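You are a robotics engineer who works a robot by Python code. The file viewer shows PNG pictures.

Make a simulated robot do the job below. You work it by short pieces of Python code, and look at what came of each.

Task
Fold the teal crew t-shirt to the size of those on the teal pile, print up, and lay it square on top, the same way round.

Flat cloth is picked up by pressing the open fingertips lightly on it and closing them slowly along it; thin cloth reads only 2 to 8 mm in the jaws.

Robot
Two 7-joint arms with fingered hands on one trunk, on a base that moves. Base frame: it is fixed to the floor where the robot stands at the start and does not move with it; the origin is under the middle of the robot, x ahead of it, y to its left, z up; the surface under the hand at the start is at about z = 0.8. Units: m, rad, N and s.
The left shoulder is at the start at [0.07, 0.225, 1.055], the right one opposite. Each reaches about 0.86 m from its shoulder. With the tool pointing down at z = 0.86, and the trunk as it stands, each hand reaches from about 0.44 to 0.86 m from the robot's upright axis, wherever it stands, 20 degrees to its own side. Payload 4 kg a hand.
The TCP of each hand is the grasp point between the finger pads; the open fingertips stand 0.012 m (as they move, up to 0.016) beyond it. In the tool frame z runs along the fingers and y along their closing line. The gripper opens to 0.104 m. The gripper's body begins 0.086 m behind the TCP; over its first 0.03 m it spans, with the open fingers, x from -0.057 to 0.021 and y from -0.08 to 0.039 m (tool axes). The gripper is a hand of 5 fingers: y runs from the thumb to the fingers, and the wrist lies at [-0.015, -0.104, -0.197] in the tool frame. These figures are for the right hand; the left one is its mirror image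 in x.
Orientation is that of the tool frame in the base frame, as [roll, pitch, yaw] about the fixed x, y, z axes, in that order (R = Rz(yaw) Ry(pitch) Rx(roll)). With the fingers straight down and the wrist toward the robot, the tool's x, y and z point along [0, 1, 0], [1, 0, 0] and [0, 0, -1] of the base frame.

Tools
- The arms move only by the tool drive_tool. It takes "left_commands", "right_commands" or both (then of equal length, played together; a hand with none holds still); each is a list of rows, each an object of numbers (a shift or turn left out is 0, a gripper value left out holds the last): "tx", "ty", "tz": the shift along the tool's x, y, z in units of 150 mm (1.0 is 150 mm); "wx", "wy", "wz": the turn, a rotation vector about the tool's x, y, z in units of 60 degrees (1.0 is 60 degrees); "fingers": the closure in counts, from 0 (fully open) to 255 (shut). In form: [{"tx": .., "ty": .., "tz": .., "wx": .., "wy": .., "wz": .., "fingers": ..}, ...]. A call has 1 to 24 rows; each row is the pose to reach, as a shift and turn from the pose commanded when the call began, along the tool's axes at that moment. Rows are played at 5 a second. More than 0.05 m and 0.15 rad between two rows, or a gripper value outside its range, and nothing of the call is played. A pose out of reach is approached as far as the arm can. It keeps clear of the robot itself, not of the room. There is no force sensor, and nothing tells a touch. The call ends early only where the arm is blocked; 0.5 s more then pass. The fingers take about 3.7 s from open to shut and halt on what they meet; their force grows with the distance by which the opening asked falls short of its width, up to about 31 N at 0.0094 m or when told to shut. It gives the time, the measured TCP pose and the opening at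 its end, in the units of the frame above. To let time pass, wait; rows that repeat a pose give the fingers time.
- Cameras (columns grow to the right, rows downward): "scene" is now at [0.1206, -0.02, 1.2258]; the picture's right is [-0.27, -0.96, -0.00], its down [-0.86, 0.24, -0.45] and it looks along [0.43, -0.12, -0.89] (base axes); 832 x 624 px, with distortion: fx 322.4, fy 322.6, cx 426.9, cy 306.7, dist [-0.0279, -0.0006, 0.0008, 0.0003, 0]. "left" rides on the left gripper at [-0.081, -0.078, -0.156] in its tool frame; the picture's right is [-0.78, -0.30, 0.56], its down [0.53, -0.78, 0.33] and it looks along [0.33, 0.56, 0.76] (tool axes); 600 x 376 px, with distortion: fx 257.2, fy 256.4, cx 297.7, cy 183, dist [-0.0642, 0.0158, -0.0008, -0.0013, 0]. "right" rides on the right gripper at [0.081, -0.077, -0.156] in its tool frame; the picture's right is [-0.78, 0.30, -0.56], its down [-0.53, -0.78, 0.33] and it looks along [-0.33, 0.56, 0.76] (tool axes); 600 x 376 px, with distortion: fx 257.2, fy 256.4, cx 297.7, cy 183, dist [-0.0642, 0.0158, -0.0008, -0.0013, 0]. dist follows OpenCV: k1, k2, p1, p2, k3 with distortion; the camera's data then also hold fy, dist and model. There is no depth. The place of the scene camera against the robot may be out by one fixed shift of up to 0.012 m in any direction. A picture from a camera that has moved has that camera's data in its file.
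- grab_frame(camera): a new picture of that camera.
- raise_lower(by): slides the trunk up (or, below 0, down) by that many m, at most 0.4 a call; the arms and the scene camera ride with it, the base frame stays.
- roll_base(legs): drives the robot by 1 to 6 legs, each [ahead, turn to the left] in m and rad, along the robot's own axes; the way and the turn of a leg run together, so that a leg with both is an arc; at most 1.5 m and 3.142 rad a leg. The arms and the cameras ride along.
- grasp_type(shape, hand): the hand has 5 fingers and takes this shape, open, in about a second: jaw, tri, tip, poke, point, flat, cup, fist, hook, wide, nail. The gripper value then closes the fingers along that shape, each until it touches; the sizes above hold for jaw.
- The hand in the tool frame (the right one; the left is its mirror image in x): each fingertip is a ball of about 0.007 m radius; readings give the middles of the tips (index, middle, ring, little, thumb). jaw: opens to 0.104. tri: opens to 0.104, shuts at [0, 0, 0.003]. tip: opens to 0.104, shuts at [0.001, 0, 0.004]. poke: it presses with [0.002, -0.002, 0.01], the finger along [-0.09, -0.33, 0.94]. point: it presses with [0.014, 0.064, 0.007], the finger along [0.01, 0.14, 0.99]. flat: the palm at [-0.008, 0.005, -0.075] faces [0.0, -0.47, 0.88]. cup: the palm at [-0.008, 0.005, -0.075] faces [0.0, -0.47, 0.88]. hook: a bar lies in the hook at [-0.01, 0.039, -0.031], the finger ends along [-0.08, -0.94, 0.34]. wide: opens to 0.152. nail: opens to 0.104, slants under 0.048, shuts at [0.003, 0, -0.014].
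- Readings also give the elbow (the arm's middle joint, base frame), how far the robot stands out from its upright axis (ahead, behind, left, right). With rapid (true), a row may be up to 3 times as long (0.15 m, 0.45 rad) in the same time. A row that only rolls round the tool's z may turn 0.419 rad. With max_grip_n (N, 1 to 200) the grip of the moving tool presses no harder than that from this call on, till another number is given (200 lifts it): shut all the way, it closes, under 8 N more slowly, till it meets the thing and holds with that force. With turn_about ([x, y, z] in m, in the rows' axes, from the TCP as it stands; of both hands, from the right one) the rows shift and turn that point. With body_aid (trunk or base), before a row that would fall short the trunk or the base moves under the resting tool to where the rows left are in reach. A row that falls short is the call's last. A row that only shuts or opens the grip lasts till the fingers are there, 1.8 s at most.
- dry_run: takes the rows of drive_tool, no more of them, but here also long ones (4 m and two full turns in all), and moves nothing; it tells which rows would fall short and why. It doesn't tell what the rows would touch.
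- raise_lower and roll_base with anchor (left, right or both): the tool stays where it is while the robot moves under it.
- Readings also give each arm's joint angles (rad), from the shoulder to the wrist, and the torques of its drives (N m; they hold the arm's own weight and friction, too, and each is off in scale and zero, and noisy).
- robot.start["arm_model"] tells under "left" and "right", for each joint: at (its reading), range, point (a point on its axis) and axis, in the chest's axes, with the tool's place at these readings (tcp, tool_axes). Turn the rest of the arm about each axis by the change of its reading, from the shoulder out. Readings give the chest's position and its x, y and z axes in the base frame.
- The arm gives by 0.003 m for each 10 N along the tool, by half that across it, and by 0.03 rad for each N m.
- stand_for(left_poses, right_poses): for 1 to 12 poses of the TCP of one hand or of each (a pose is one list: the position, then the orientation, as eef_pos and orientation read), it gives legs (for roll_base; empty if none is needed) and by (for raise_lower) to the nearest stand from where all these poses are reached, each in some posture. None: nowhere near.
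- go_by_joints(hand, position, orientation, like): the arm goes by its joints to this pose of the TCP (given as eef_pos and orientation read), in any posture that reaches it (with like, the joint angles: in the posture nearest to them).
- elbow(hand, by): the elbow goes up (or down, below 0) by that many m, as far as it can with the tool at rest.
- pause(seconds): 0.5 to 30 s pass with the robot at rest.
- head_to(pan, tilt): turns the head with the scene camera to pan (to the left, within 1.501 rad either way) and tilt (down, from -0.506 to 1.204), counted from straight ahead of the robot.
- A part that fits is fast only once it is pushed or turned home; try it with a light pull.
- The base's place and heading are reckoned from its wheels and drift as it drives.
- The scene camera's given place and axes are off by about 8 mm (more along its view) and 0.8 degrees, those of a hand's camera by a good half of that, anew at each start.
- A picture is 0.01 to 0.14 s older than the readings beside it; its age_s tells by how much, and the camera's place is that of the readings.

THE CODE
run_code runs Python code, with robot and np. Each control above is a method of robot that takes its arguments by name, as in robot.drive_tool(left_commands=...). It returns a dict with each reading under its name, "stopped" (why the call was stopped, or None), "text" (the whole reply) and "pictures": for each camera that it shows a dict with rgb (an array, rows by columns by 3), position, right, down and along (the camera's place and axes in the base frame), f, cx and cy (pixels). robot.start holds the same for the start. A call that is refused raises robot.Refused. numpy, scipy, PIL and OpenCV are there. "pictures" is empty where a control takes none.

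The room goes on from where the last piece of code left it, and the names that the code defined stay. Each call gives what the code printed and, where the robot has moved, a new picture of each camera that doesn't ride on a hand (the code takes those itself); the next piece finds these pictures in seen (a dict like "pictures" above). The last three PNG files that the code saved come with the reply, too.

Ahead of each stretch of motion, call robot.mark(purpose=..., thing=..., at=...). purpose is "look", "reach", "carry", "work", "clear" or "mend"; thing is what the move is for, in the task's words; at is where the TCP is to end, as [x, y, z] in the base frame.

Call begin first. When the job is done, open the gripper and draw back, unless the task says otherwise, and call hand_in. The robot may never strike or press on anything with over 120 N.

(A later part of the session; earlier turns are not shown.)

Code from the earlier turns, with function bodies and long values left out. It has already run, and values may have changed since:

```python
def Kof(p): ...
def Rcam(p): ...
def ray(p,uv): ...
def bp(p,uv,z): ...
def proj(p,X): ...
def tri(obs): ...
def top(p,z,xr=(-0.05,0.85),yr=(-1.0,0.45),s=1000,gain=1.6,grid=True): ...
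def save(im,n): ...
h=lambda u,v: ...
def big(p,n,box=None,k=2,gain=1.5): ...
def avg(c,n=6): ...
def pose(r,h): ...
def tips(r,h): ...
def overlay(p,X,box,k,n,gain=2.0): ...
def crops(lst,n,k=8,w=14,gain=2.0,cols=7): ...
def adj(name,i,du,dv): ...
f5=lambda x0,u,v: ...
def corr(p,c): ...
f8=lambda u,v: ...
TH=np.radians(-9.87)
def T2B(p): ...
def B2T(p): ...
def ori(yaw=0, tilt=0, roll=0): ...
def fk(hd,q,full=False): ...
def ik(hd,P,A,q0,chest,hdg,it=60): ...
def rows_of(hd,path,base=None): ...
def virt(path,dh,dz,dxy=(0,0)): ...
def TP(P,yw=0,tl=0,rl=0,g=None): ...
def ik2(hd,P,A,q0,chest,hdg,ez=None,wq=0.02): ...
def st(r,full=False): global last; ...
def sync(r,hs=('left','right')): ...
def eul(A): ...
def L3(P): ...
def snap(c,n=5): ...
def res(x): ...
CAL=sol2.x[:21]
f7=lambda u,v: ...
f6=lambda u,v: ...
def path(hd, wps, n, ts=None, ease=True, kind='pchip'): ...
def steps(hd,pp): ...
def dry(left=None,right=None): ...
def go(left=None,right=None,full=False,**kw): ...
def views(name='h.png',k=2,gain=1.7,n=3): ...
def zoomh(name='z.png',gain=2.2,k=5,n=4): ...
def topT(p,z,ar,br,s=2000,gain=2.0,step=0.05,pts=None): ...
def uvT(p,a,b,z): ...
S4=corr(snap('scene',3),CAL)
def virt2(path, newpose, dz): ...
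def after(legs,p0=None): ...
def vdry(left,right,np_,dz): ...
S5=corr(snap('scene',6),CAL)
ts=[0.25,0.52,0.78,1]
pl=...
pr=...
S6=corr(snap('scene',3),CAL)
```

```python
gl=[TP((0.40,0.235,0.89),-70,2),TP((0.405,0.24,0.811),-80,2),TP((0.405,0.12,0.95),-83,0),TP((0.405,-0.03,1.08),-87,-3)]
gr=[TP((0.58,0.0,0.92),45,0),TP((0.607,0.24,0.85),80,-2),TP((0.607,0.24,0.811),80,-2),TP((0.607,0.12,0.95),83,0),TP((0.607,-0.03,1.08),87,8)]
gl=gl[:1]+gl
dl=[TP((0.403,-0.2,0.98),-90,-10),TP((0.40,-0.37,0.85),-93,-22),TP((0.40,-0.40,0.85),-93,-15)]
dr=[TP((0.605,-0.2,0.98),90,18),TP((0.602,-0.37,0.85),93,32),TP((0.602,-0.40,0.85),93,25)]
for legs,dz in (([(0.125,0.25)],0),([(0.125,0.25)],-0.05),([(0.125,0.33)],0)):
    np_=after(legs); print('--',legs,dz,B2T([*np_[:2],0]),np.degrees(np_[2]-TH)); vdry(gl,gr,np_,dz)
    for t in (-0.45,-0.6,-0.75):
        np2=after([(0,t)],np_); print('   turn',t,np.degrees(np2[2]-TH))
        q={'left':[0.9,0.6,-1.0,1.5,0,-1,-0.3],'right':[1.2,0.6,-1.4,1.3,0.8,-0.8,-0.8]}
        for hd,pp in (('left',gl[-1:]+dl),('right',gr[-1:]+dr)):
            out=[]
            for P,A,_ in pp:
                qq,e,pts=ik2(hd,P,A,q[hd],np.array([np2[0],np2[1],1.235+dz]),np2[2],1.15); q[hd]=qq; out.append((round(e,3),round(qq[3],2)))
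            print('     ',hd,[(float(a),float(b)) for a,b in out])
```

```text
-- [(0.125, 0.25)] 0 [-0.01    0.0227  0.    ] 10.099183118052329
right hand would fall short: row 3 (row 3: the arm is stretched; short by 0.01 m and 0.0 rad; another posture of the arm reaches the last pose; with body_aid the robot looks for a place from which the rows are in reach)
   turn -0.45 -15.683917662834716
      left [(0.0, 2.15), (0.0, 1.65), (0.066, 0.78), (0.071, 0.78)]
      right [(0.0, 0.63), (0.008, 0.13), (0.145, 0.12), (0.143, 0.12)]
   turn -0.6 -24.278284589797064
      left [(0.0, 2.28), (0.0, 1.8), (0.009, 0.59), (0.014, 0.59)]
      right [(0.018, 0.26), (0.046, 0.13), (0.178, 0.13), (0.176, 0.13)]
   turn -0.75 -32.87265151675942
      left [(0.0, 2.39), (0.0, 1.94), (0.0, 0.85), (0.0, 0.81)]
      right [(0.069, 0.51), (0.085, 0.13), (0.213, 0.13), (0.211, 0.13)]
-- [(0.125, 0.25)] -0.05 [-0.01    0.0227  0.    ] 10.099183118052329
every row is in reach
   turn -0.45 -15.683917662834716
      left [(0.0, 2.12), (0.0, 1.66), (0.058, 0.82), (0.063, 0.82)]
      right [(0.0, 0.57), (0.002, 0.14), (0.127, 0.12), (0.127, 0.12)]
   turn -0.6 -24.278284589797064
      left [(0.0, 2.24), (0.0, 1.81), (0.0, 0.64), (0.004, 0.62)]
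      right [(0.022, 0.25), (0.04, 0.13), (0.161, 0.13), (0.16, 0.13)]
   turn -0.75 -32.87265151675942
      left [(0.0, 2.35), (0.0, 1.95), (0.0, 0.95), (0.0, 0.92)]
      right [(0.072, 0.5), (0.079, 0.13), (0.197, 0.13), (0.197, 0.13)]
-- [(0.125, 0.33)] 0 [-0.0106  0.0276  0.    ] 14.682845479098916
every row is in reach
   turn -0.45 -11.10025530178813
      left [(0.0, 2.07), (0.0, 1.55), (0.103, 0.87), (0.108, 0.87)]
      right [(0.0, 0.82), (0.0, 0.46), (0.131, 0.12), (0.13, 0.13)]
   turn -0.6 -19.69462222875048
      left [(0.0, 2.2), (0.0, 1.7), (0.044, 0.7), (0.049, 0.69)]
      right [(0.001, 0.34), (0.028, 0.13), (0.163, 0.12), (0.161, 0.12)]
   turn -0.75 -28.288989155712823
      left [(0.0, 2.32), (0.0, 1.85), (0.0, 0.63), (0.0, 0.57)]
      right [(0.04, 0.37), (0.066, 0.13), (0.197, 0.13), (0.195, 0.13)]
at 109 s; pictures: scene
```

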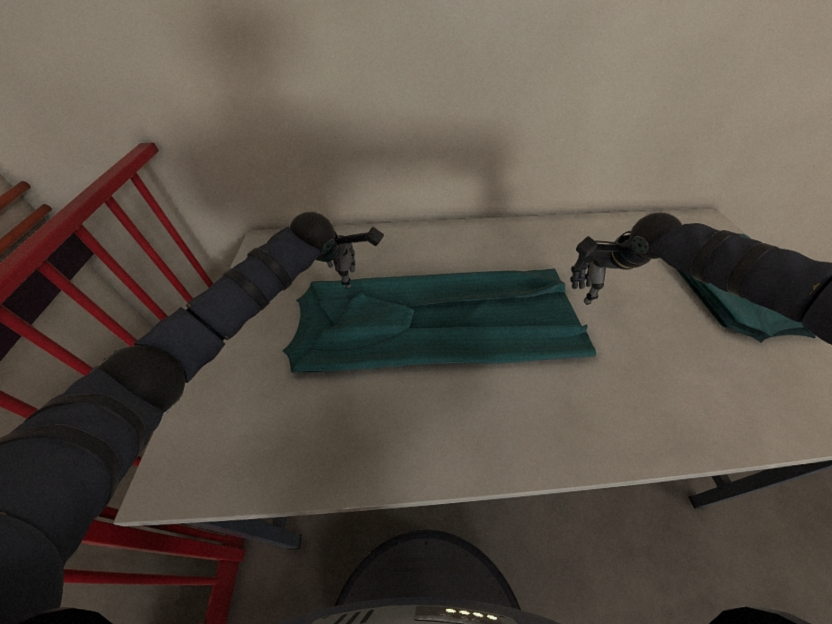

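```python
X,e=tri([(S4,(60,190)),(S5,(150,148))]); print('rack top far end',B2T(X),e)
print('rack rail near',B2T(bp(S5,[(0,285),(60,235)],X[2])))
gl=[TP((0.42,0.22,0.90),-45,2),TP((0.405,0.24,0.85),-62,2),TP((0.405,0.24,0.811),-62,2),TP((0.405,0.12,0.95),-63,0),TP((0.405,-0.04,1.07),-64,-3),TP((0.403,-0.2,0.98),-65,-5),TP((0.40,-0.365,0.85),-66,-7),TP((0.40,-0.385,0.87),-66,0)]
gr=[TP((0.58,0.0,0.92),30,0),TP((0.607,0.24,0.85),56,-2),TP((0.607,0.24,0.811),56,-2),TP((0.607,0.12,0.95),60,0),TP((0.607,-0.04,1.07),64,8),TP((0.605,-0.2,0.98),68,16),TP((0.602,-0.365,0.85),70,24),TP((0.602,-0.395,0.87),70,18)]
for legs,dz in (([(0.13,0.07)],-0.085),([(0.13,0.11)],-0.085),([(0.13,0.07)],-0.05),([(0.13,0.07)],-0.12)):
    np_=after(legs); print('--',legs,dz,B2T([*np_[:2],0]),np.degrees(np_[2]-TH)); vdry(gl,gr,np_,dz)
```

```text
rack top far end [0.982  0.7079 1.0454] [0.0002, 0.0002]
rack rail near [[0.4374 0.7091 1.0454]
 [0.5767 0.693  1.0454]]
-- [(0.13, 0.07)] -0.085 [-0.0046  0.0113  0.    ] -0.21405719430248832
left hand would fall short: row 7, 8 (row 7: the arm would meet the robot's body; short by 0.091 m and 0.017 rad; no clear posture reaches the last pose from here; with body_aid the robot looks for a place from which the rows are in reach)
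right hand would fall short: row 3 (row 3: the arm would meet the robot's body; short by 0.034 m and 0.0 rad; another posture of the arm reaches the last pose; with body_aid the robot looks for a place from which the rows are in reach)
-- [(0.13, 0.11)] -0.085 [-0.0046  0.0139  0.    ] 2.0777739862208033
left hand would fall short: row 7, 8 (row 7: the arm would meet the robot's body; short by 0.112 m and 0.017 rad; no clear posture reaches the last pose from here; with body_aid the robot looks for a place from which the rows are in reach)
-- [(0.13, 0.07)] -0.05 [-0.0046  0.0113  0.    ] -0.21405719430248832
left hand would fall short: row 7, 8 (row 7: the arm would meet the robot's body; short by 0.093 m and 0.017 rad; no clear posture reaches the last pose from here; with body_aid the robot looks for a place from which the rows are in reach)
right hand would fall short: row 2, 3 (row 2: the arm would meet the robot's body; short by 0.008 m and 0.017 rad; another posture of the arm reaches the last pose; with body_aid the robot looks for a place from which the rows are in reach)
-- [(0.13, 0.07)] -0.12 [-0.0046  0.0113  0.    ] -0.21405719430248832
left hand would fall short: row 7, 8 (row 7: the arm would meet the robot's body; short by 0.089 m and 0.017 rad; no clear posture reaches the last pose from here; with body_aid the robot looks for a place from which the rows are in reach)
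right hand would fall short: row 3 (row 3: the arm would meet the robot's body; short by 0.006 m and 0.0 rad; another posture of the arm reaches the last pose; with body_aid the robot looks for a place from which the rows are in reach)
at 109 s; pictures: scene
```

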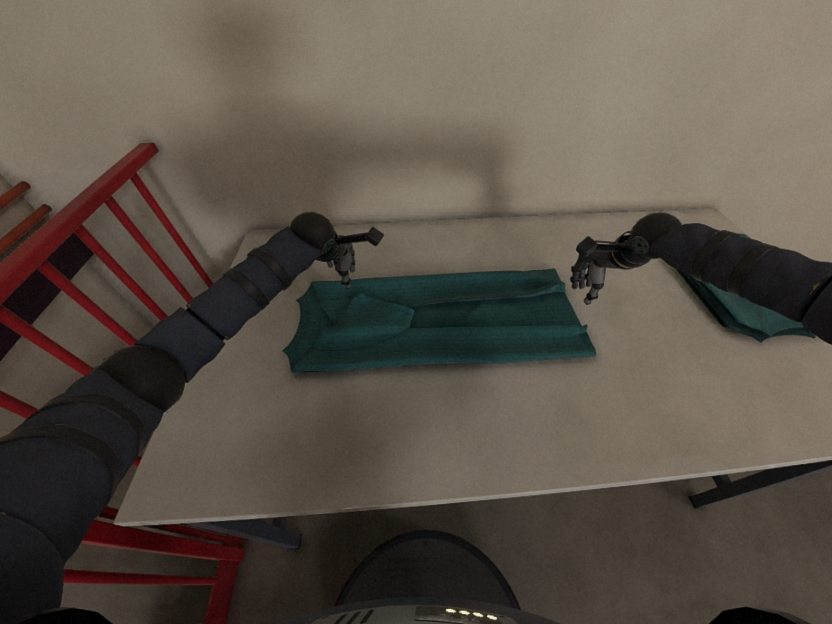

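```python
gl1=gl[:5]; gr1=gr[:5]
gl2=[gl[4],TP((0.403,-0.2,0.98),-65,-5),TP((0.40,-0.365,0.85),-66,-10),TP((0.40,-0.385,0.87),-66,0)]
gr2=[gr[4],TP((0.605,-0.2,0.98),62,12),TP((0.602,-0.365,0.85),60,16),TP((0.602,-0.39,0.87),58,10)]
for legs,dz,ts_ in (([(0.13,0.17)],-0.085,(-0.45,-0.52)),([(0,-0.65),(0.165,0),(0,1.03)],-0.06,(-0.55,-0.65))):
    np_=after(legs); print('--',legs,dz,B2T([*np_[:2],0]),np.degrees(np_[2]-TH)); vdry(gl1,gr1,np_,dz)
    for t in ts_:
        np2=after([(0,t)],np_); print('   turn',t,np.degrees(np2[2]-TH)); vdry(gl2,gr2,np2,dz)
```

```text
-- [(0.13, 0.17)] -0.085 [-0.0046  0.0178  0.    ] 5.515520757005744
every row is in reach
   turn -0.45 -20.267580023881305
right hand would fall short: row 3 (row 3: joint 4 at its end (1 is at the shoulder); short by 0.003 m and 0.0 rad; the last pose is in reach with the trunk moved by -0.05 m; with body_aid the robot looks for a place from which the rows are in reach)
   turn -0.52 -24.278284589797064
right hand would fall short: row 3, 4 (row 3: joint 4 at its end (1 is at the shoulder); short by 0.038 m and 0.017 rad; no clear posture reaches the last pose from here; it does with the base 0.1 m ahead and 0.0 to the left; it does with the tool turned by [-0.192, -0.471, -0.087] rad about the base axes; with body_aid the robo
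-- [(0, -0.65), (0.165, 0), (0, 1.03)] -0.06 [-0.0108 -0.093   0.    ] 17.54763445475303
right hand would fall short: row 3 (row 3: the arm would meet the robot's body; short by 0.013 m and 0.0 rad; another posture of the arm reaches the last pose; with body_aid the robot looks for a place from which the rows are in reach)
   turn -0.55 -13.965044277442248
every row is in reach
   turn -0.65 -19.69462222875048
every row is in reach
at 109 s; pictures: scene
```

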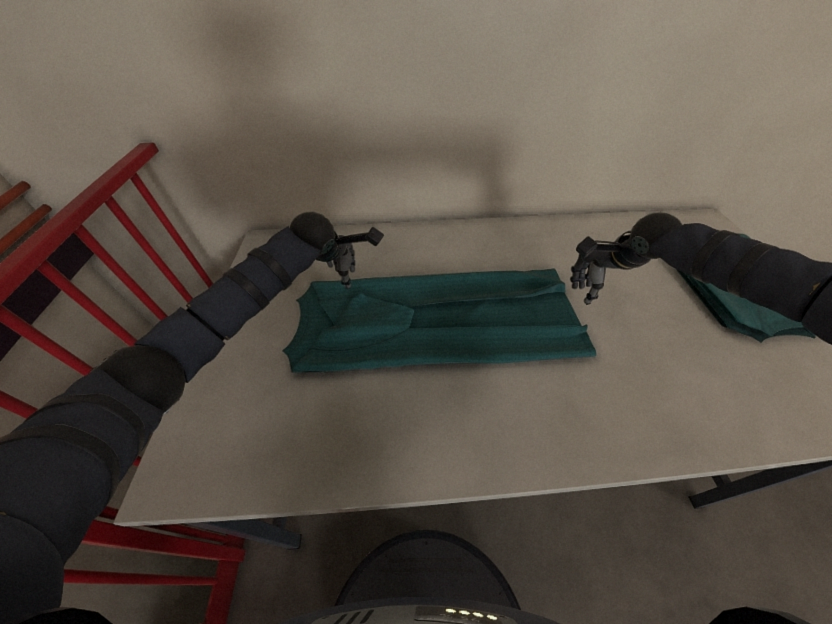

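```python
gl2=[gl[4],TP((0.403,-0.2,0.98),-67,-8),TP((0.40,-0.365,0.85),-70,-18),TP((0.40,-0.39,0.87),-70,-8)]
gr2=[gr[4],TP((0.605,-0.2,0.98),62,12),TP((0.602,-0.365,0.85),62,20),TP((0.602,-0.39,0.87),60,12)]
for legs,dz,ts_ in (([(0.045,-0.62),(0.09,0.0),(0,0.97)],-0.075,(-0.55,-0.62)),([(0.07,-0.7),(0.06,1.05)],-0.075,(-0.55,-0.62))):
    np_=after(legs); print('--',legs,dz,B2T([*np_[:2],0]),np.degrees(np_[2]-TH)); vdry(gl1,gr1,np_,dz)
    for t in ts_:
        np2=after([(0,t)],np_); print('   turn',t,np.degrees(np2[2]-TH)); vdry(gl2,gr2,np2,dz)
```

```text
-- [(0.045, -0.62), (0.09, 0.0), (0, 0.97)] -0.075 [-0.0242 -0.0578  0.    ] 15.82876106936056
every row is in reach
   turn -0.55 -15.68391766283472
every row is in reach
   turn -0.62 -19.69462222875048
every row is in reach
-- [(0.07, -0.7), (0.06, 1.05)] -0.075 [-0.0164 -0.026   0.    ] 15.828761069360567
every row is in reach
   turn -0.55 -15.683917662834713
every row is in reach
   turn -0.62 -19.69462222875047
every row is in reach
at 109 s; pictures: scene
```

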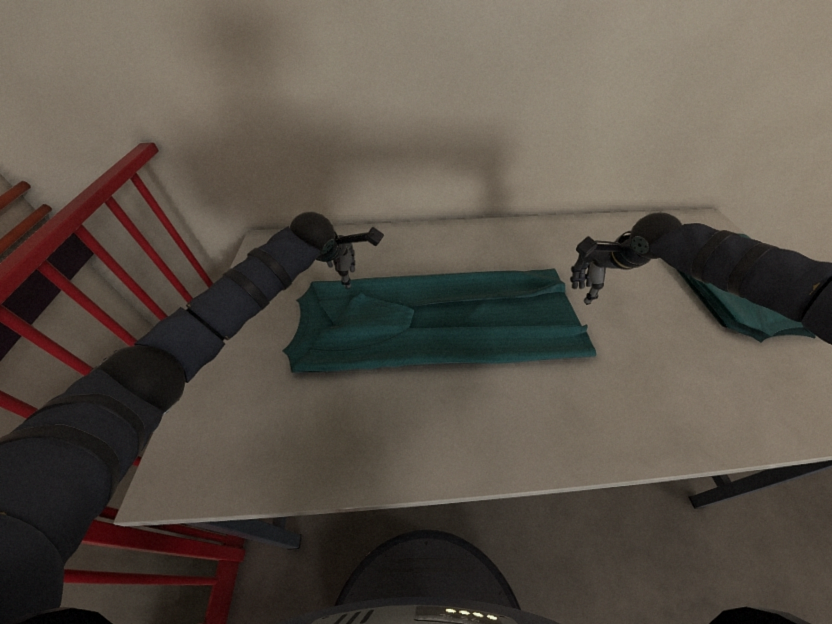

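```python
for legs,dz in (([(0.13,0.0),(0,0.2)],-0.085),([(0.13,0.19)],-0.085)):
  np_=after(legs); print('--',legs,dz,B2T([*np_[:2],0]),np.degrees(np_[2]-TH)); vdry(gl1,gr1,np_,dz)
  for t,lt,ry,rt in ((-0.45,-12,55,18),(-0.48,-15,52,18)):
    gl2=[gl[4],TP((0.403,-0.2,0.98),-65,-5),TP((0.40,-0.365,0.845),-66,lt),TP((0.40,-0.39,0.87),-66,-3)]
    gr2=[gr[4],TP((0.605,-0.2,0.98),58,12),TP((0.602,-0.365,0.845),ry,rt),TP((0.602,-0.39,0.87),ry,10)]
    np2=after([(0,t)],np_); print('   turn',t,np.degrees(np2[2]-TH)); vdry(gl2,gr2,np2,dz)
```

```text
-- [(0.13, 0.0), (0, 0.2)] -0.085 [-0.0048  0.0067  0.    ] 7.234394142398214
every row is in reach
   turn -0.45 -18.54870663848883
every row is in reach
   turn -0.48 -20.267580023881305
every row is in reach
-- [(0.13, 0.19)] -0.085 [-0.0047  0.019   0.    ] 6.66143634726739
every row is in reach
   turn -0.45 -19.121664433619657
every row is in reach
   turn -0.48 -20.840537819012127
every row is in reach
at 109 s; pictures: scene
```

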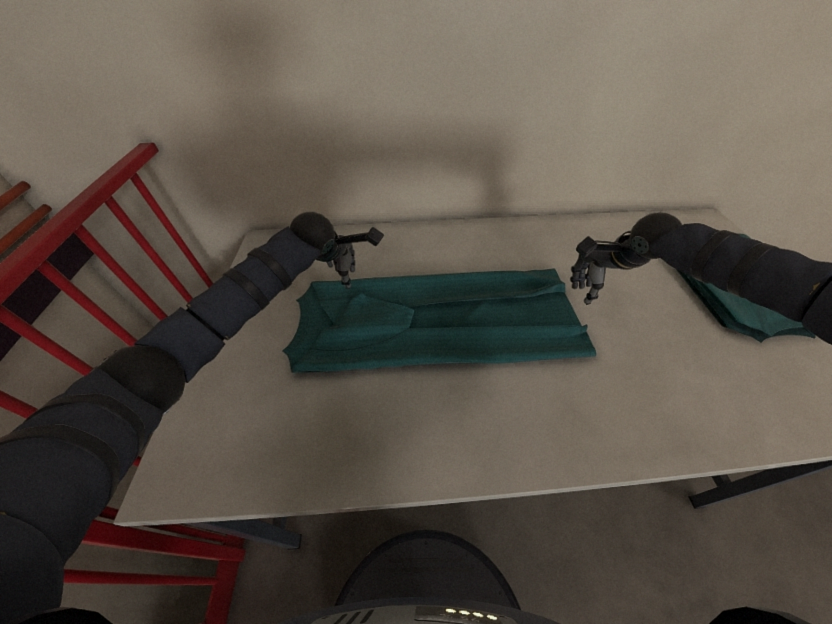

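```python
robot.mark(purpose="reach",thing="shoulder corners of the teal t-shirt",at=L3(T2B((0.405,0.24,0.87))))
r=robot.roll_base(legs=[[0.126,0.19]]); sync(r); st(r)
pl=path('left',[TP((0.53,0.28,0.945),-25,1),TP((0.405,0.245,0.96),-62,2,g=155)],16)
pr=path('right',[TP((0.64,-0.03,0.94),25,-4),TP((0.607,0.235,0.96),56,-2,g=155)],16)
dry(pl,pr)
```

```text
t 111.2 stopped None base [-0.0066, 0.0211, -0.057] chest [-0.0092, 0.0203, 1.2355]
  left T [0.6593 0.2706 0.8899] err [0. 0. 0.] [0. 0. 0.] w 0.0379 elbow [0.27 0.4  1.06] q [0.944, 0.414, -0.925, 1.243, 0.499, -1.185, 0.731]
  right T [ 0.6634 -0.2629  0.8891] err [0. 0. 0.] [0. 0. 0.] w 0.0379 elbow [ 0.32 -0.42  1.18] q [1.342, 0.913, -1.637, 1.293, 1.29, -0.82, 0.428]
every row is in reach
left max step [0.02  0.099]
right max step [0.039 0.07 ]
at 111 s; pictures: scene
```

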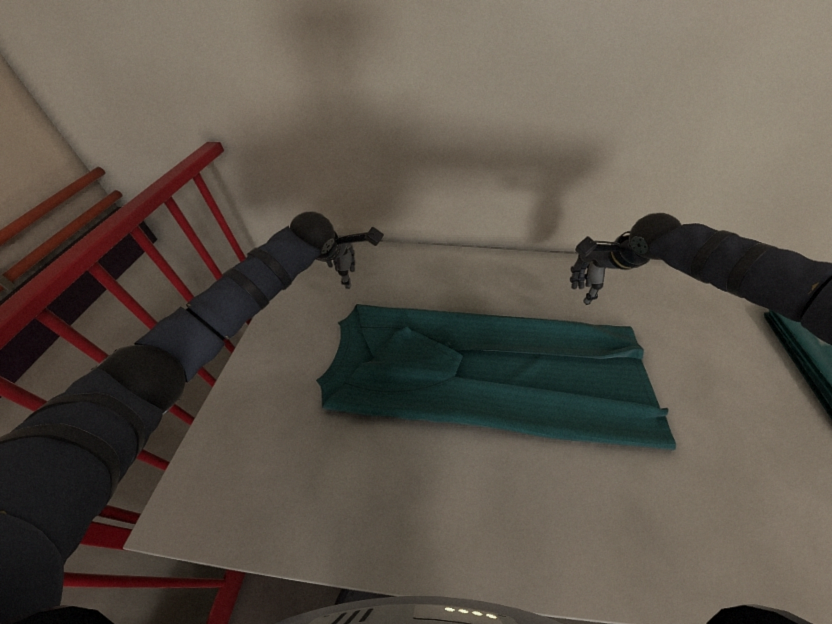

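```python
S7=corr(snap('scene',6),CAL); save(topT(S7,0.805,(0.3,0.7),(-0.45,0.35),2000,2.0),'a.png')
r=go(pl,pr)
r=robot.raise_lower(by=-0.085); sync(r); st(r)
Lc,Rc_=views(n=4)
def hs(ims):
    H=min(i.shape[0] for i in ims); return np.hstack([i[:H] for i in ims])
save(hs([topT(Lc,0.805,(0.34,0.68),(0.1,0.33),3300),topT(Rc_,0.805,(0.34,0.68),(0.1,0.33),3300)]),'b.png')
```

```text
t 114.9 stopped None base [-0.0066, 0.0211, -0.057] chest [-0.0081, 0.0209, 1.2353]
  left T [0.4055 0.2455 0.9596] err [ 0.5  0.5 -0.4] [-0.004 -0.001 -0.002] w 0.0394 elbow [0.12 0.54 1.11] q [0.724, 1.058, -0.831, 2.082, 1.47, -1.079, -0.396]
  right T [0.6078 0.2353 0.9598] err [ 0.8  0.3 -0.2] [0.002 0.002 0.001] w 0.0396 elbow [ 0.4  -0.12  1.18] q [1.414, -0.072, -1.541, 0.88, 1.361, -0.894, 0.115]
t 116.5 stopped None base [-0.0066, 0.0211, -0.057] chest [-0.0087, 0.0211, 1.1502]
  left T [0.4055 0.2461 0.8756] err [0. 0. 0.] [0. 0. 0.] w 0.0394 elbow [0.13 0.54 1.03] q [0.731, 1.061, -0.836, 2.08, 1.473, -1.077, -0.394]
  right T [0.6076 0.2357 0.8759] err [0. 0. 0.] [0. 0. 0.] w 0.0396 elbow [ 0.4  -0.12  1.1 ] q [1.421, -0.073, -1.553, 0.878, 1.372, -0.888, 0.119]
at 116 s; pictures: scene, a.png, h.png, b.png
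```

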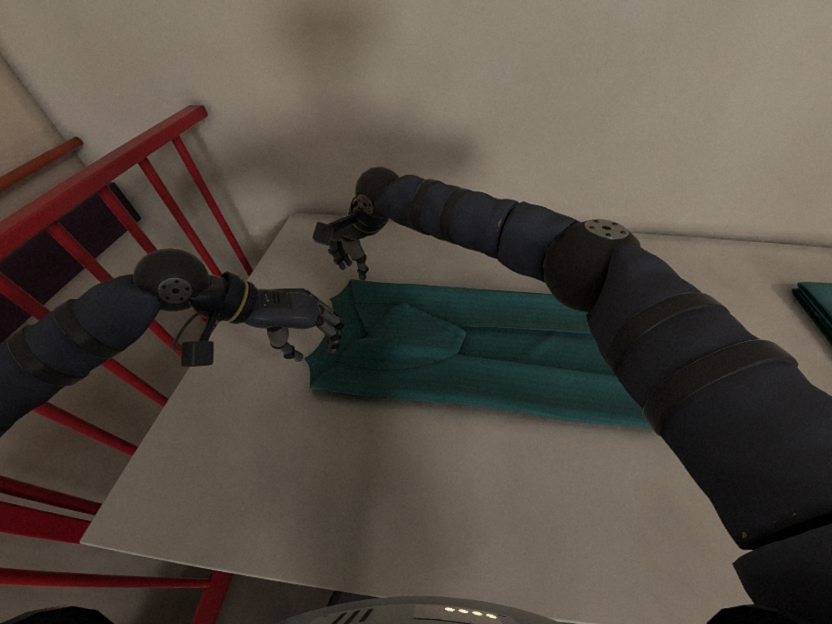

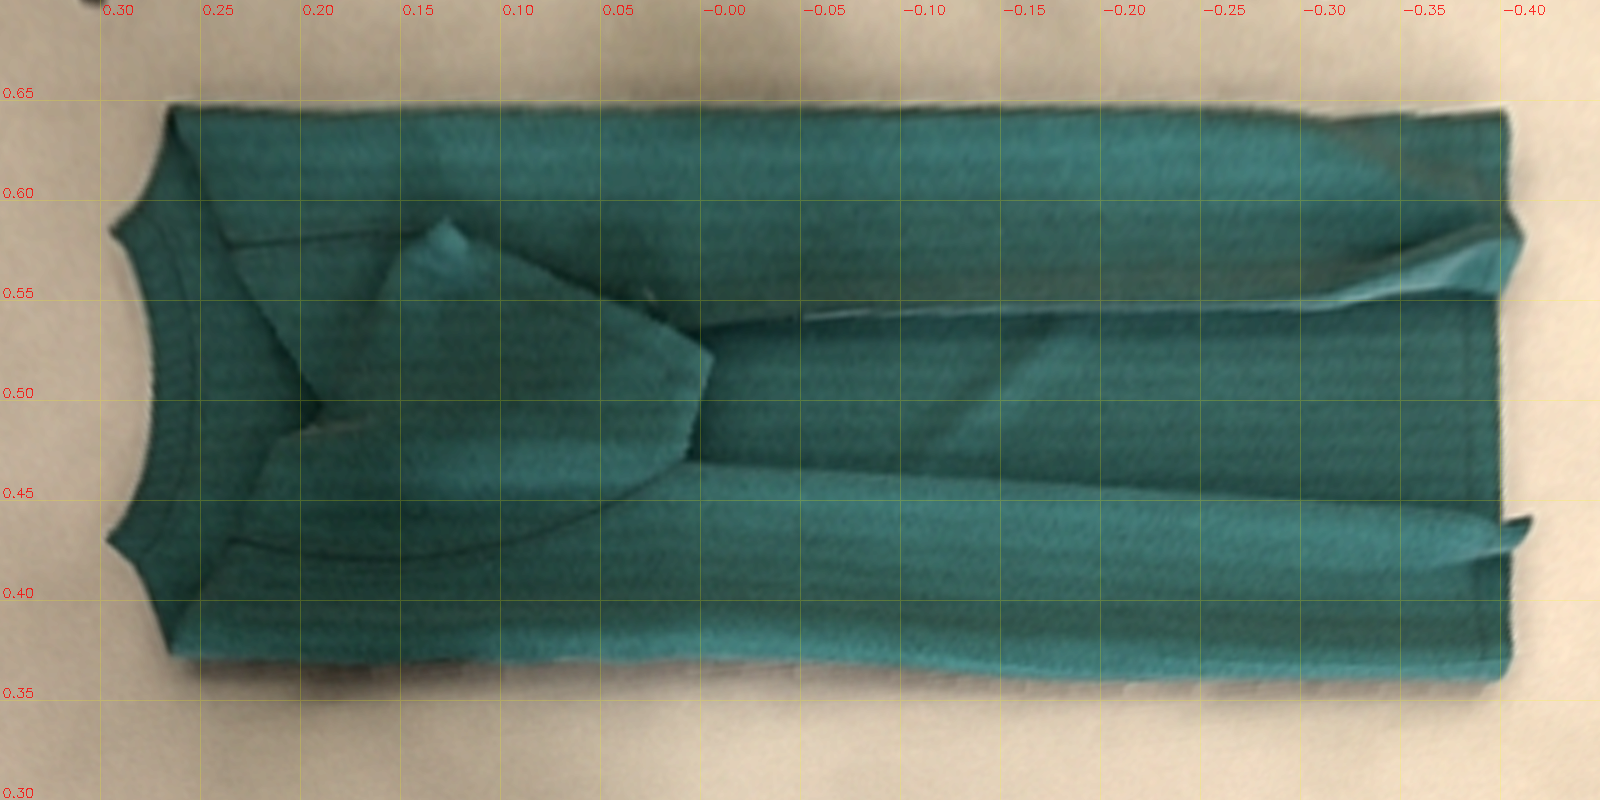

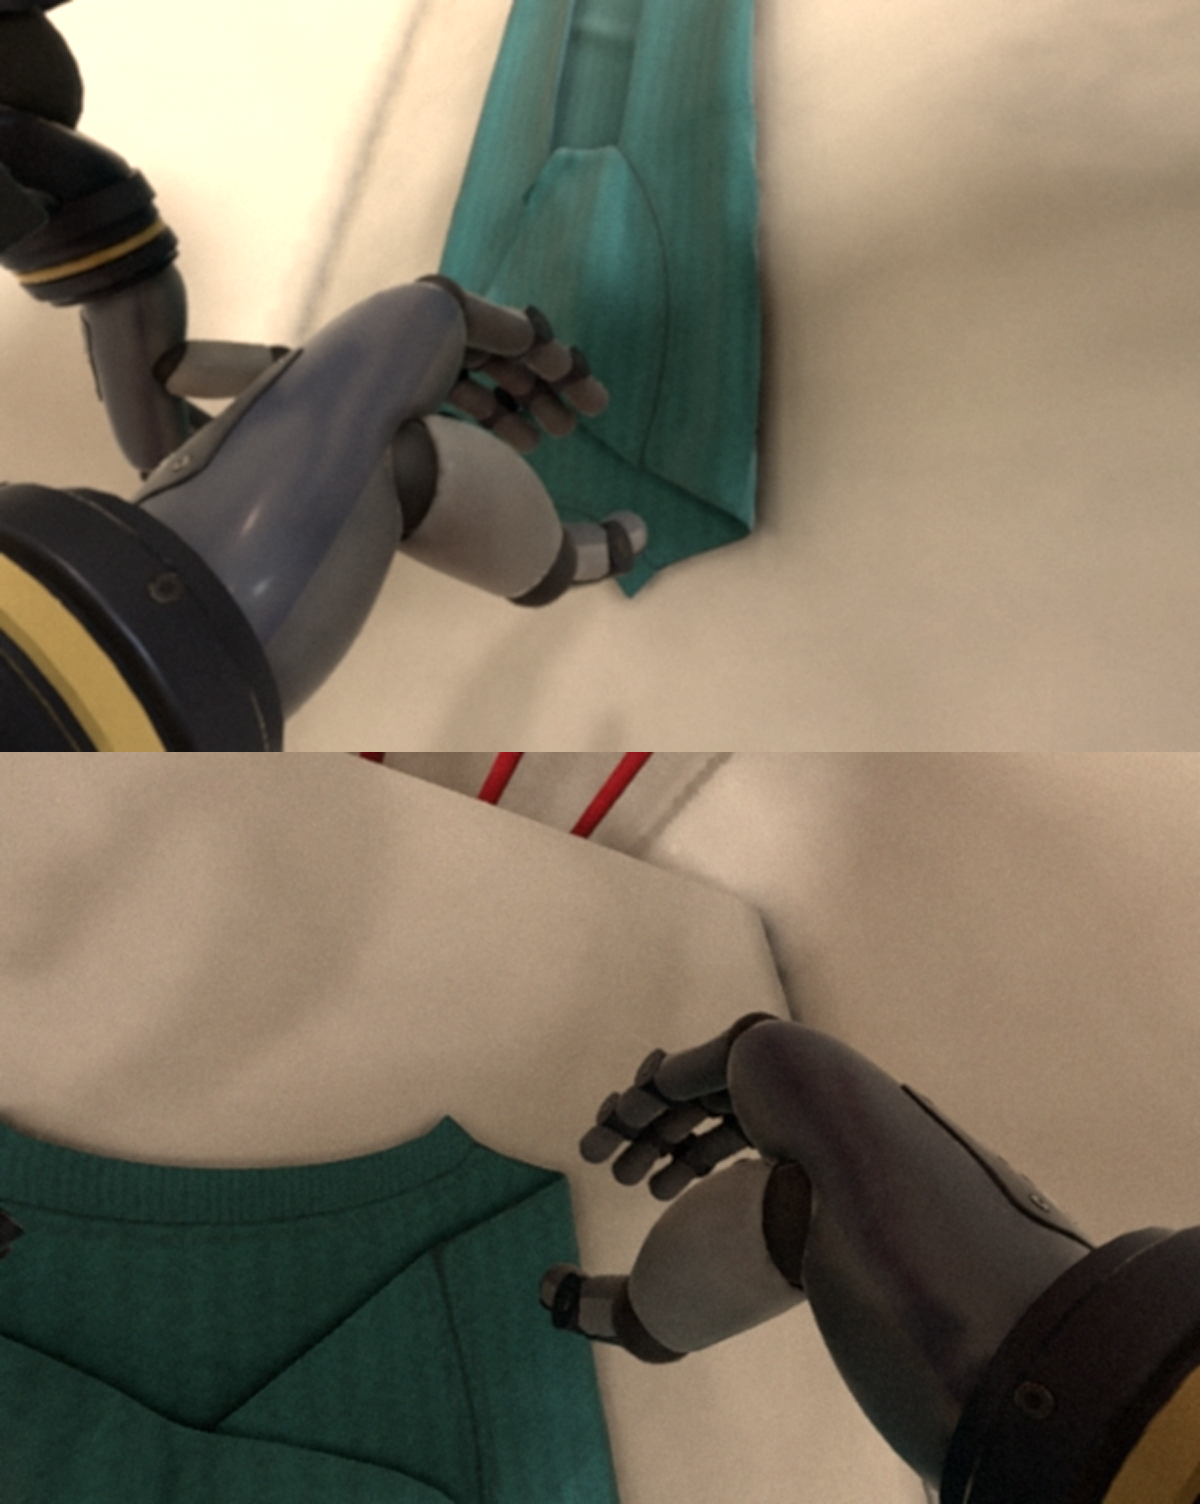

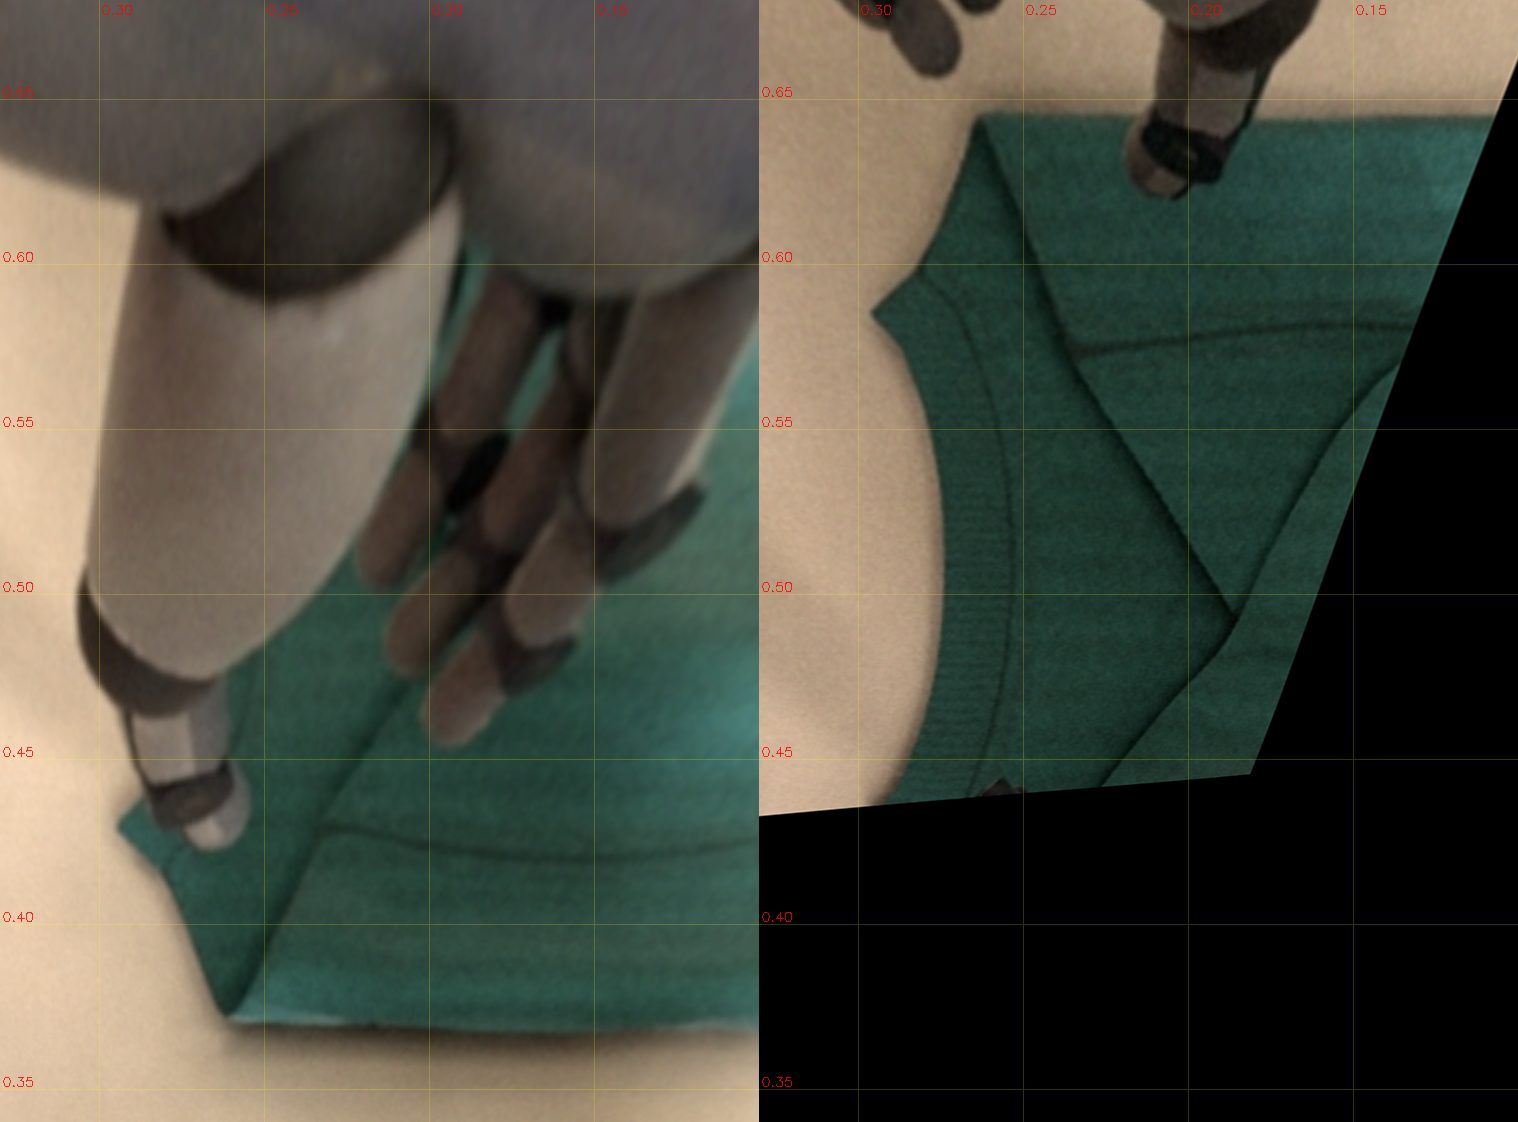

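```python
robot.mark(purpose="reach",thing="shoulder corners of the teal t-shirt",at=L3(T2B((0.410,0.245,0.81))))
pl=path('left',[TP((0.409,0.245,0.84),-66,2.3,g=165),TP((0.409,0.245,0.810),-66,2.3,g=165)],8)
pr=path('right',[TP((0.604,0.245,0.84),60,-1.8,g=165),TP((0.604,0.245,0.810),60,-1.8,g=165)],8)
dry(pl,pr)
r=go(pl,pr,True)
print(B2T(tips(r,'left')),B2T(tips(r,'right')))
zoomh('z1.png',n=2)
```

```text
every row is in reach
left max step [0.01  0.019]
right max step [0.011 0.02 ]
t 118.6 stopped None base [-0.0066, 0.0211, -0.057] chest [-0.0102, 0.0209, 1.1505]
  left T [0.4088 0.2438 0.8134] err [-0.2 -1.2  3.4] [-0.002 -0.006  0.006] w 0.0367 elbow [0.12 0.53 1.  ] q [0.637, 1.005, -0.888, 1.97, 1.445, -0.993, -0.569]
     tips [[-0.0063, 0.0235, 0.0049], [0.0109, 0.0242, 0.0035], [0.0279, 0.0261, 0.0001], [0.0435, 0.0281, -0.0113], [0.0005, -0.0273, 0.0029]] tq [6.92, 4.98, 4.04, 2.68, -0.03, -0.36, -0.08]
  right T [0.6034 0.2453 0.8144] err [-0.6  0.3  4.4] [ 0.    -0.003 -0.001] w 0.0372 elbow [ 0.39 -0.09  1.06] q [1.3, -0.147, -1.536, 0.721, 1.377, -0.806, -0.072]
     tips [[0.0059, 0.0248, 0.0038], [-0.011, 0.0248, 0.0036], [-0.0277, 0.0264, 0.0002], [-0.0424, 0.0287, -0.0123], [-0.0009, -0.0262, 0.003]] tq [14.96, -1.67, 2.11, 0.92, -0.17, 0.09, -0.07]
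[[0.4128 0.2196 0.8095]
 [0.4287 0.2261 0.811 ]
 [0.4449 0.2315 0.8146]
 [0.4597 0.2366 0.8261]
 [0.398  0.2687 0.8093]] [[0.6106 0.2696 0.8099]
 [0.6253 0.2611 0.8101]
 [0.6406 0.2542 0.8135]
 [0.6546 0.2492 0.8259]
 [0.591  0.2221 0.8122]]
at 119 s; pictures: scene, z1.png
```

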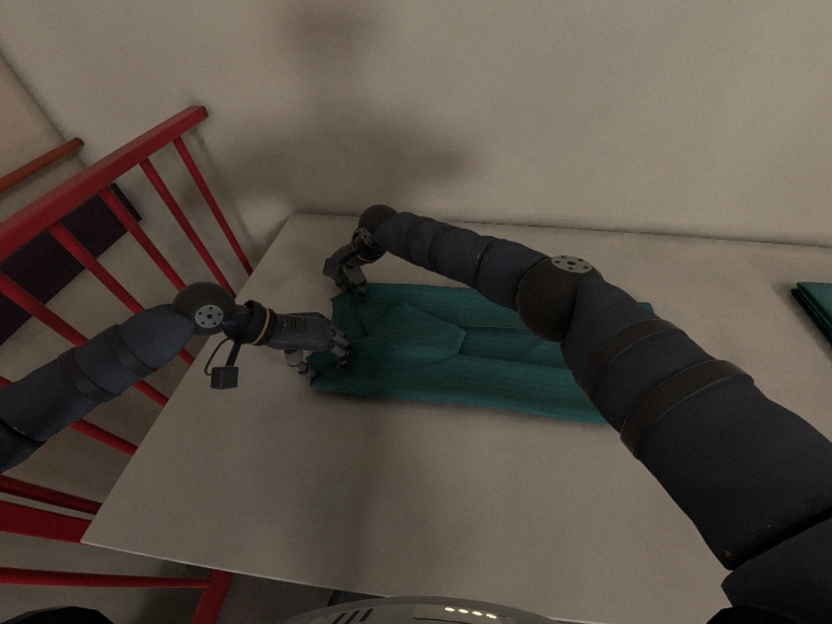

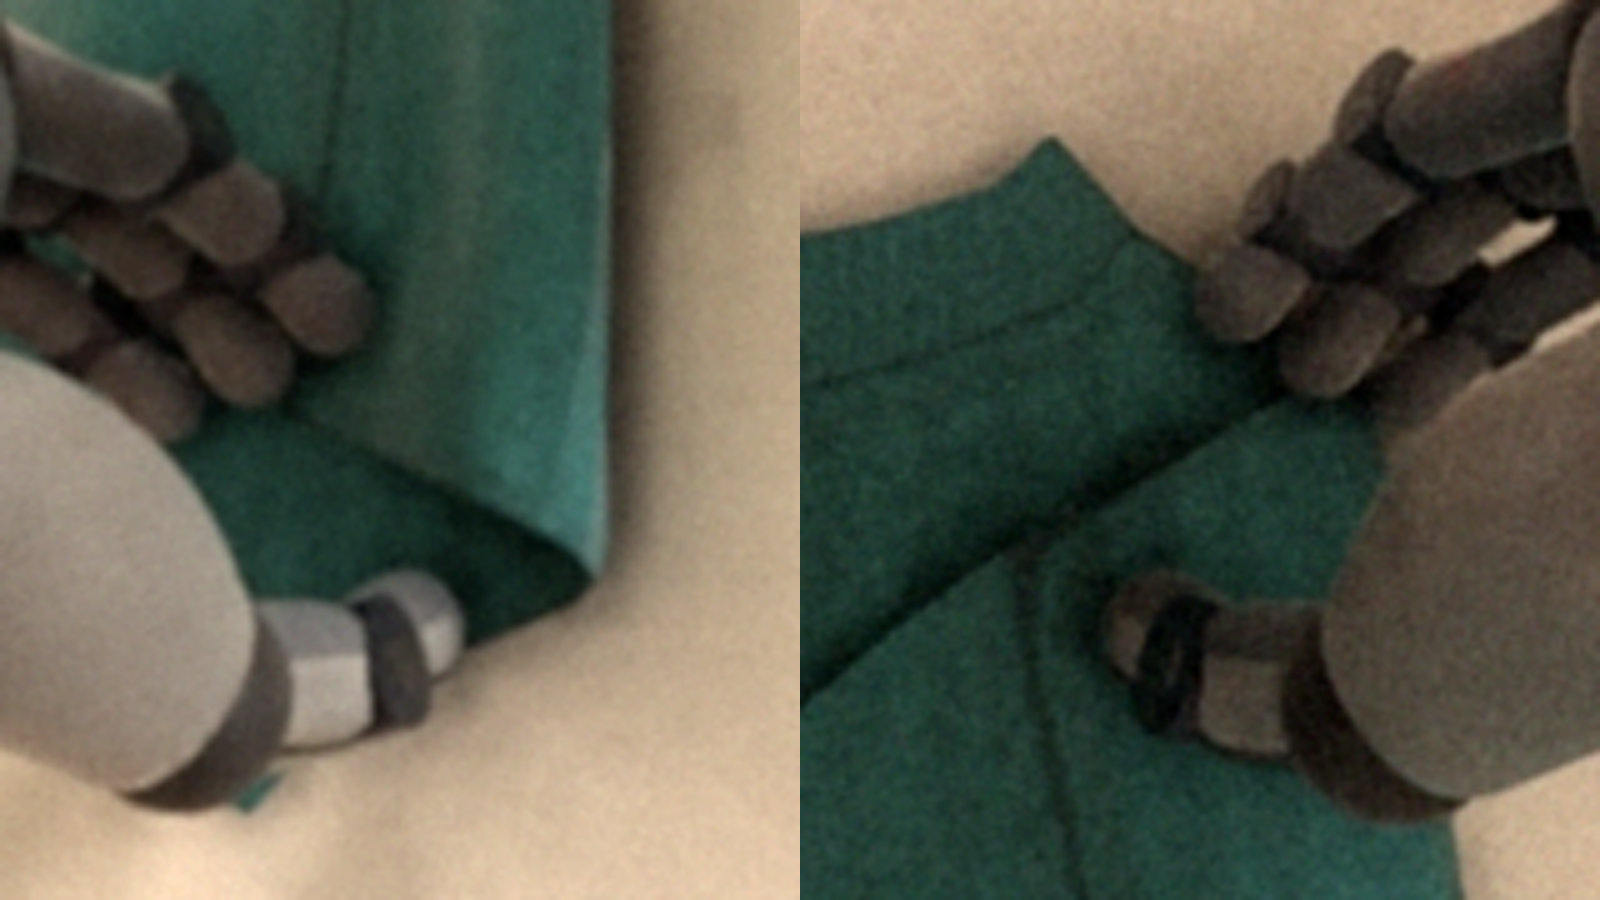

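```python
pl=path('left',[TP((0.409,0.245,0.8095),-66,1.8,g=165),TP((0.4115,0.2395,0.8095),-66,1.8,g=250)],12,ts=[0.17,1],ease=False)
pr=path('right',[TP((0.604,0.245,0.8098),60,-0.8,g=165),TP((0.599,0.236,0.8098),60,0.2,g=250)],12,ts=[0.17,1],ease=False)
r=go(pl,pr,True)
print(B2T(tips(r,'left')),B2T(tips(r,'right')))
zoomh('z1.png',n=3,gain=2.8)
```

```text
t 121.5 stopped None base [-0.0066, 0.0211, -0.057] chest [-0.0101, 0.0211, 1.1502]
  left T [0.411  0.2386 0.8125] err [-0.5 -0.9  3. ] [-0.006 -0.005  0.006] w 0.0075 elbow [0.13 0.53 1.  ] q [0.648, 0.986, -0.895, 1.967, 1.426, -1.005, -0.548]
     tips [[-0.005, 0.0088, 0.0026], [0.0112, 0.0067, 0.0009], [0.0284, 0.0064, 0.0002], [0.0426, 0.0108, -0.0128], [-0.0002, 0.0043, -0.0035]] tq [6.5, 3.99, 3.77, 2.65, -0.09, -0.52, -0.18]
  right T [0.598  0.2373 0.8119] err [-1.   1.3  2.1] [-0.002 -0.005  0.003] w 0.0068 elbow [ 0.39 -0.12  1.06] q [1.292, -0.072, -1.553, 0.853, 1.326, -0.768, 0.007]
     tips [[0.0053, 0.0085, 0.0022], [-0.0105, 0.0071, 0.0009], [-0.0279, 0.0066, -0.0003], [-0.0429, 0.0076, -0.012], [-0.0018, 0.0058, -0.0042]] tq [17.44, -0.1, 3.56, 0.66, -0.29, 0.16, -0.1]
[[0.4101 0.2284 0.8102]
 [0.424  0.2371 0.8119]
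 [0.4395 0.2445 0.8126]
 [0.454  0.2468 0.8258]
 [0.4125 0.2347 0.8162]] [[0.5976 0.2473 0.8097]
 [0.6106 0.2383 0.8111]
 [0.6255 0.2292 0.8124]
 [0.6389 0.2226 0.8242]
 [0.6024 0.2414 0.8161]]
at 121 s; pictures: scene, z1.png
```

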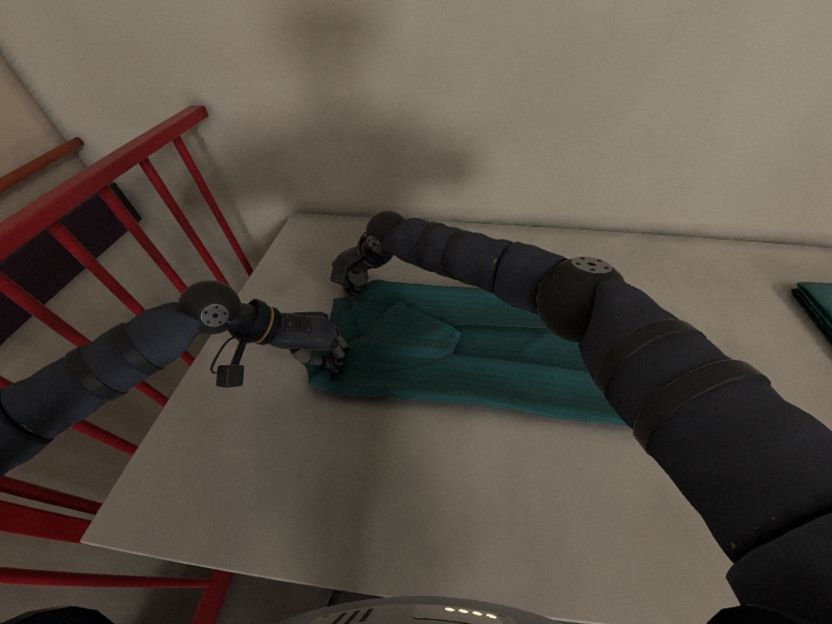

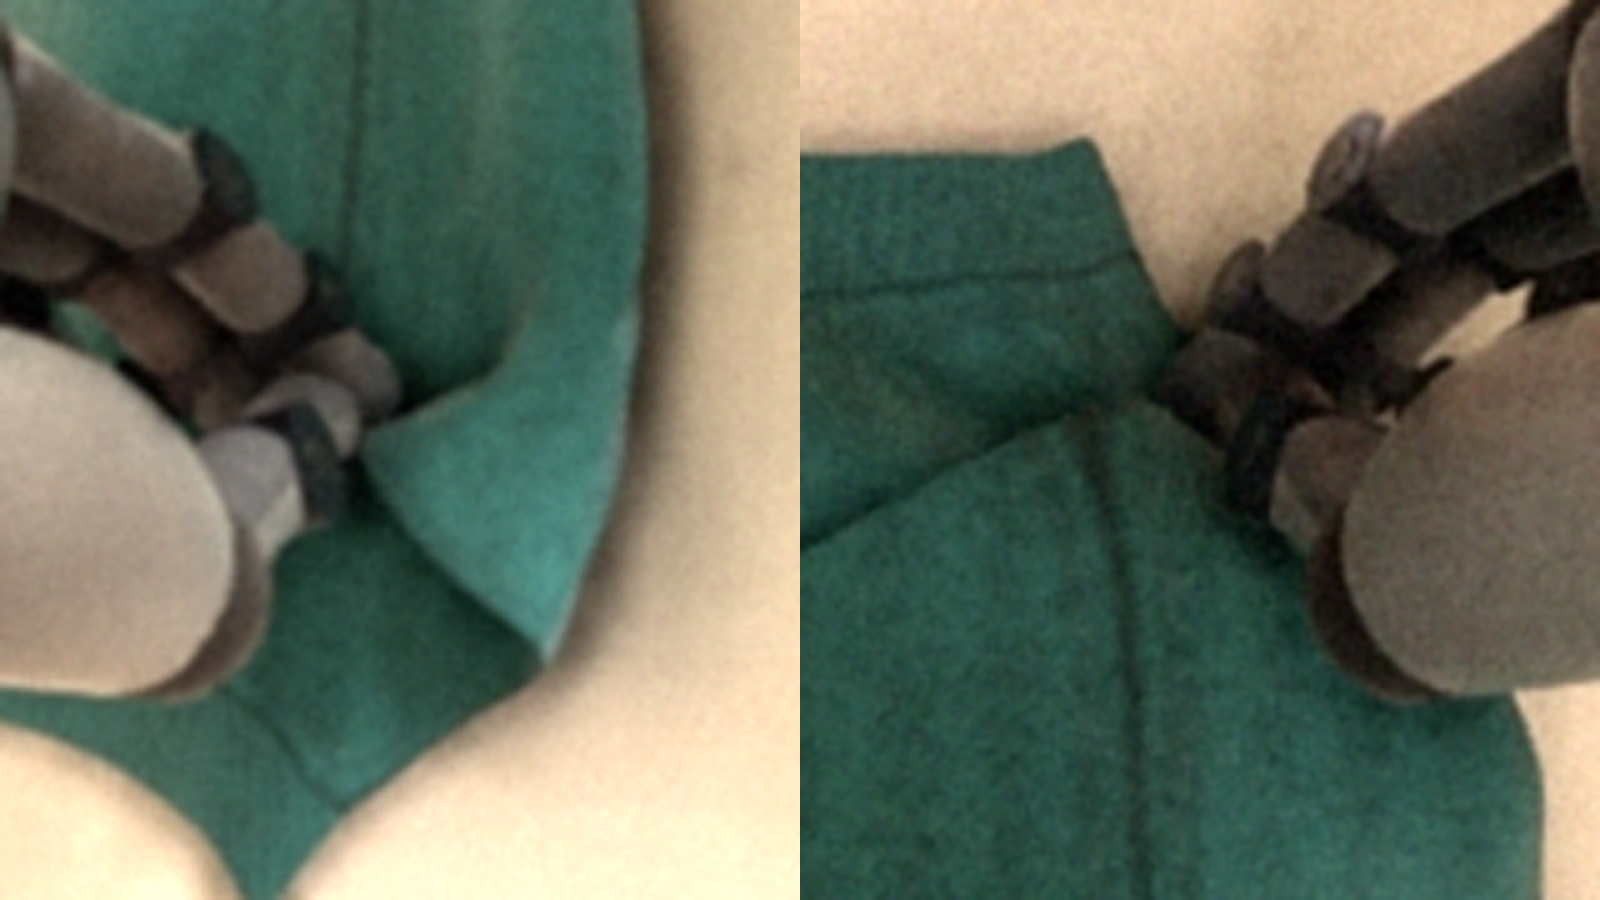

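```python
S8=corr(snap('scene',8),CAL); big(S8,'a.png',(280,240,430,410),8,3.0)
Lc,Rc_=views(n=6,gain=2.4)
```

```text
at 121 s; pictures: a.png, h.png
```

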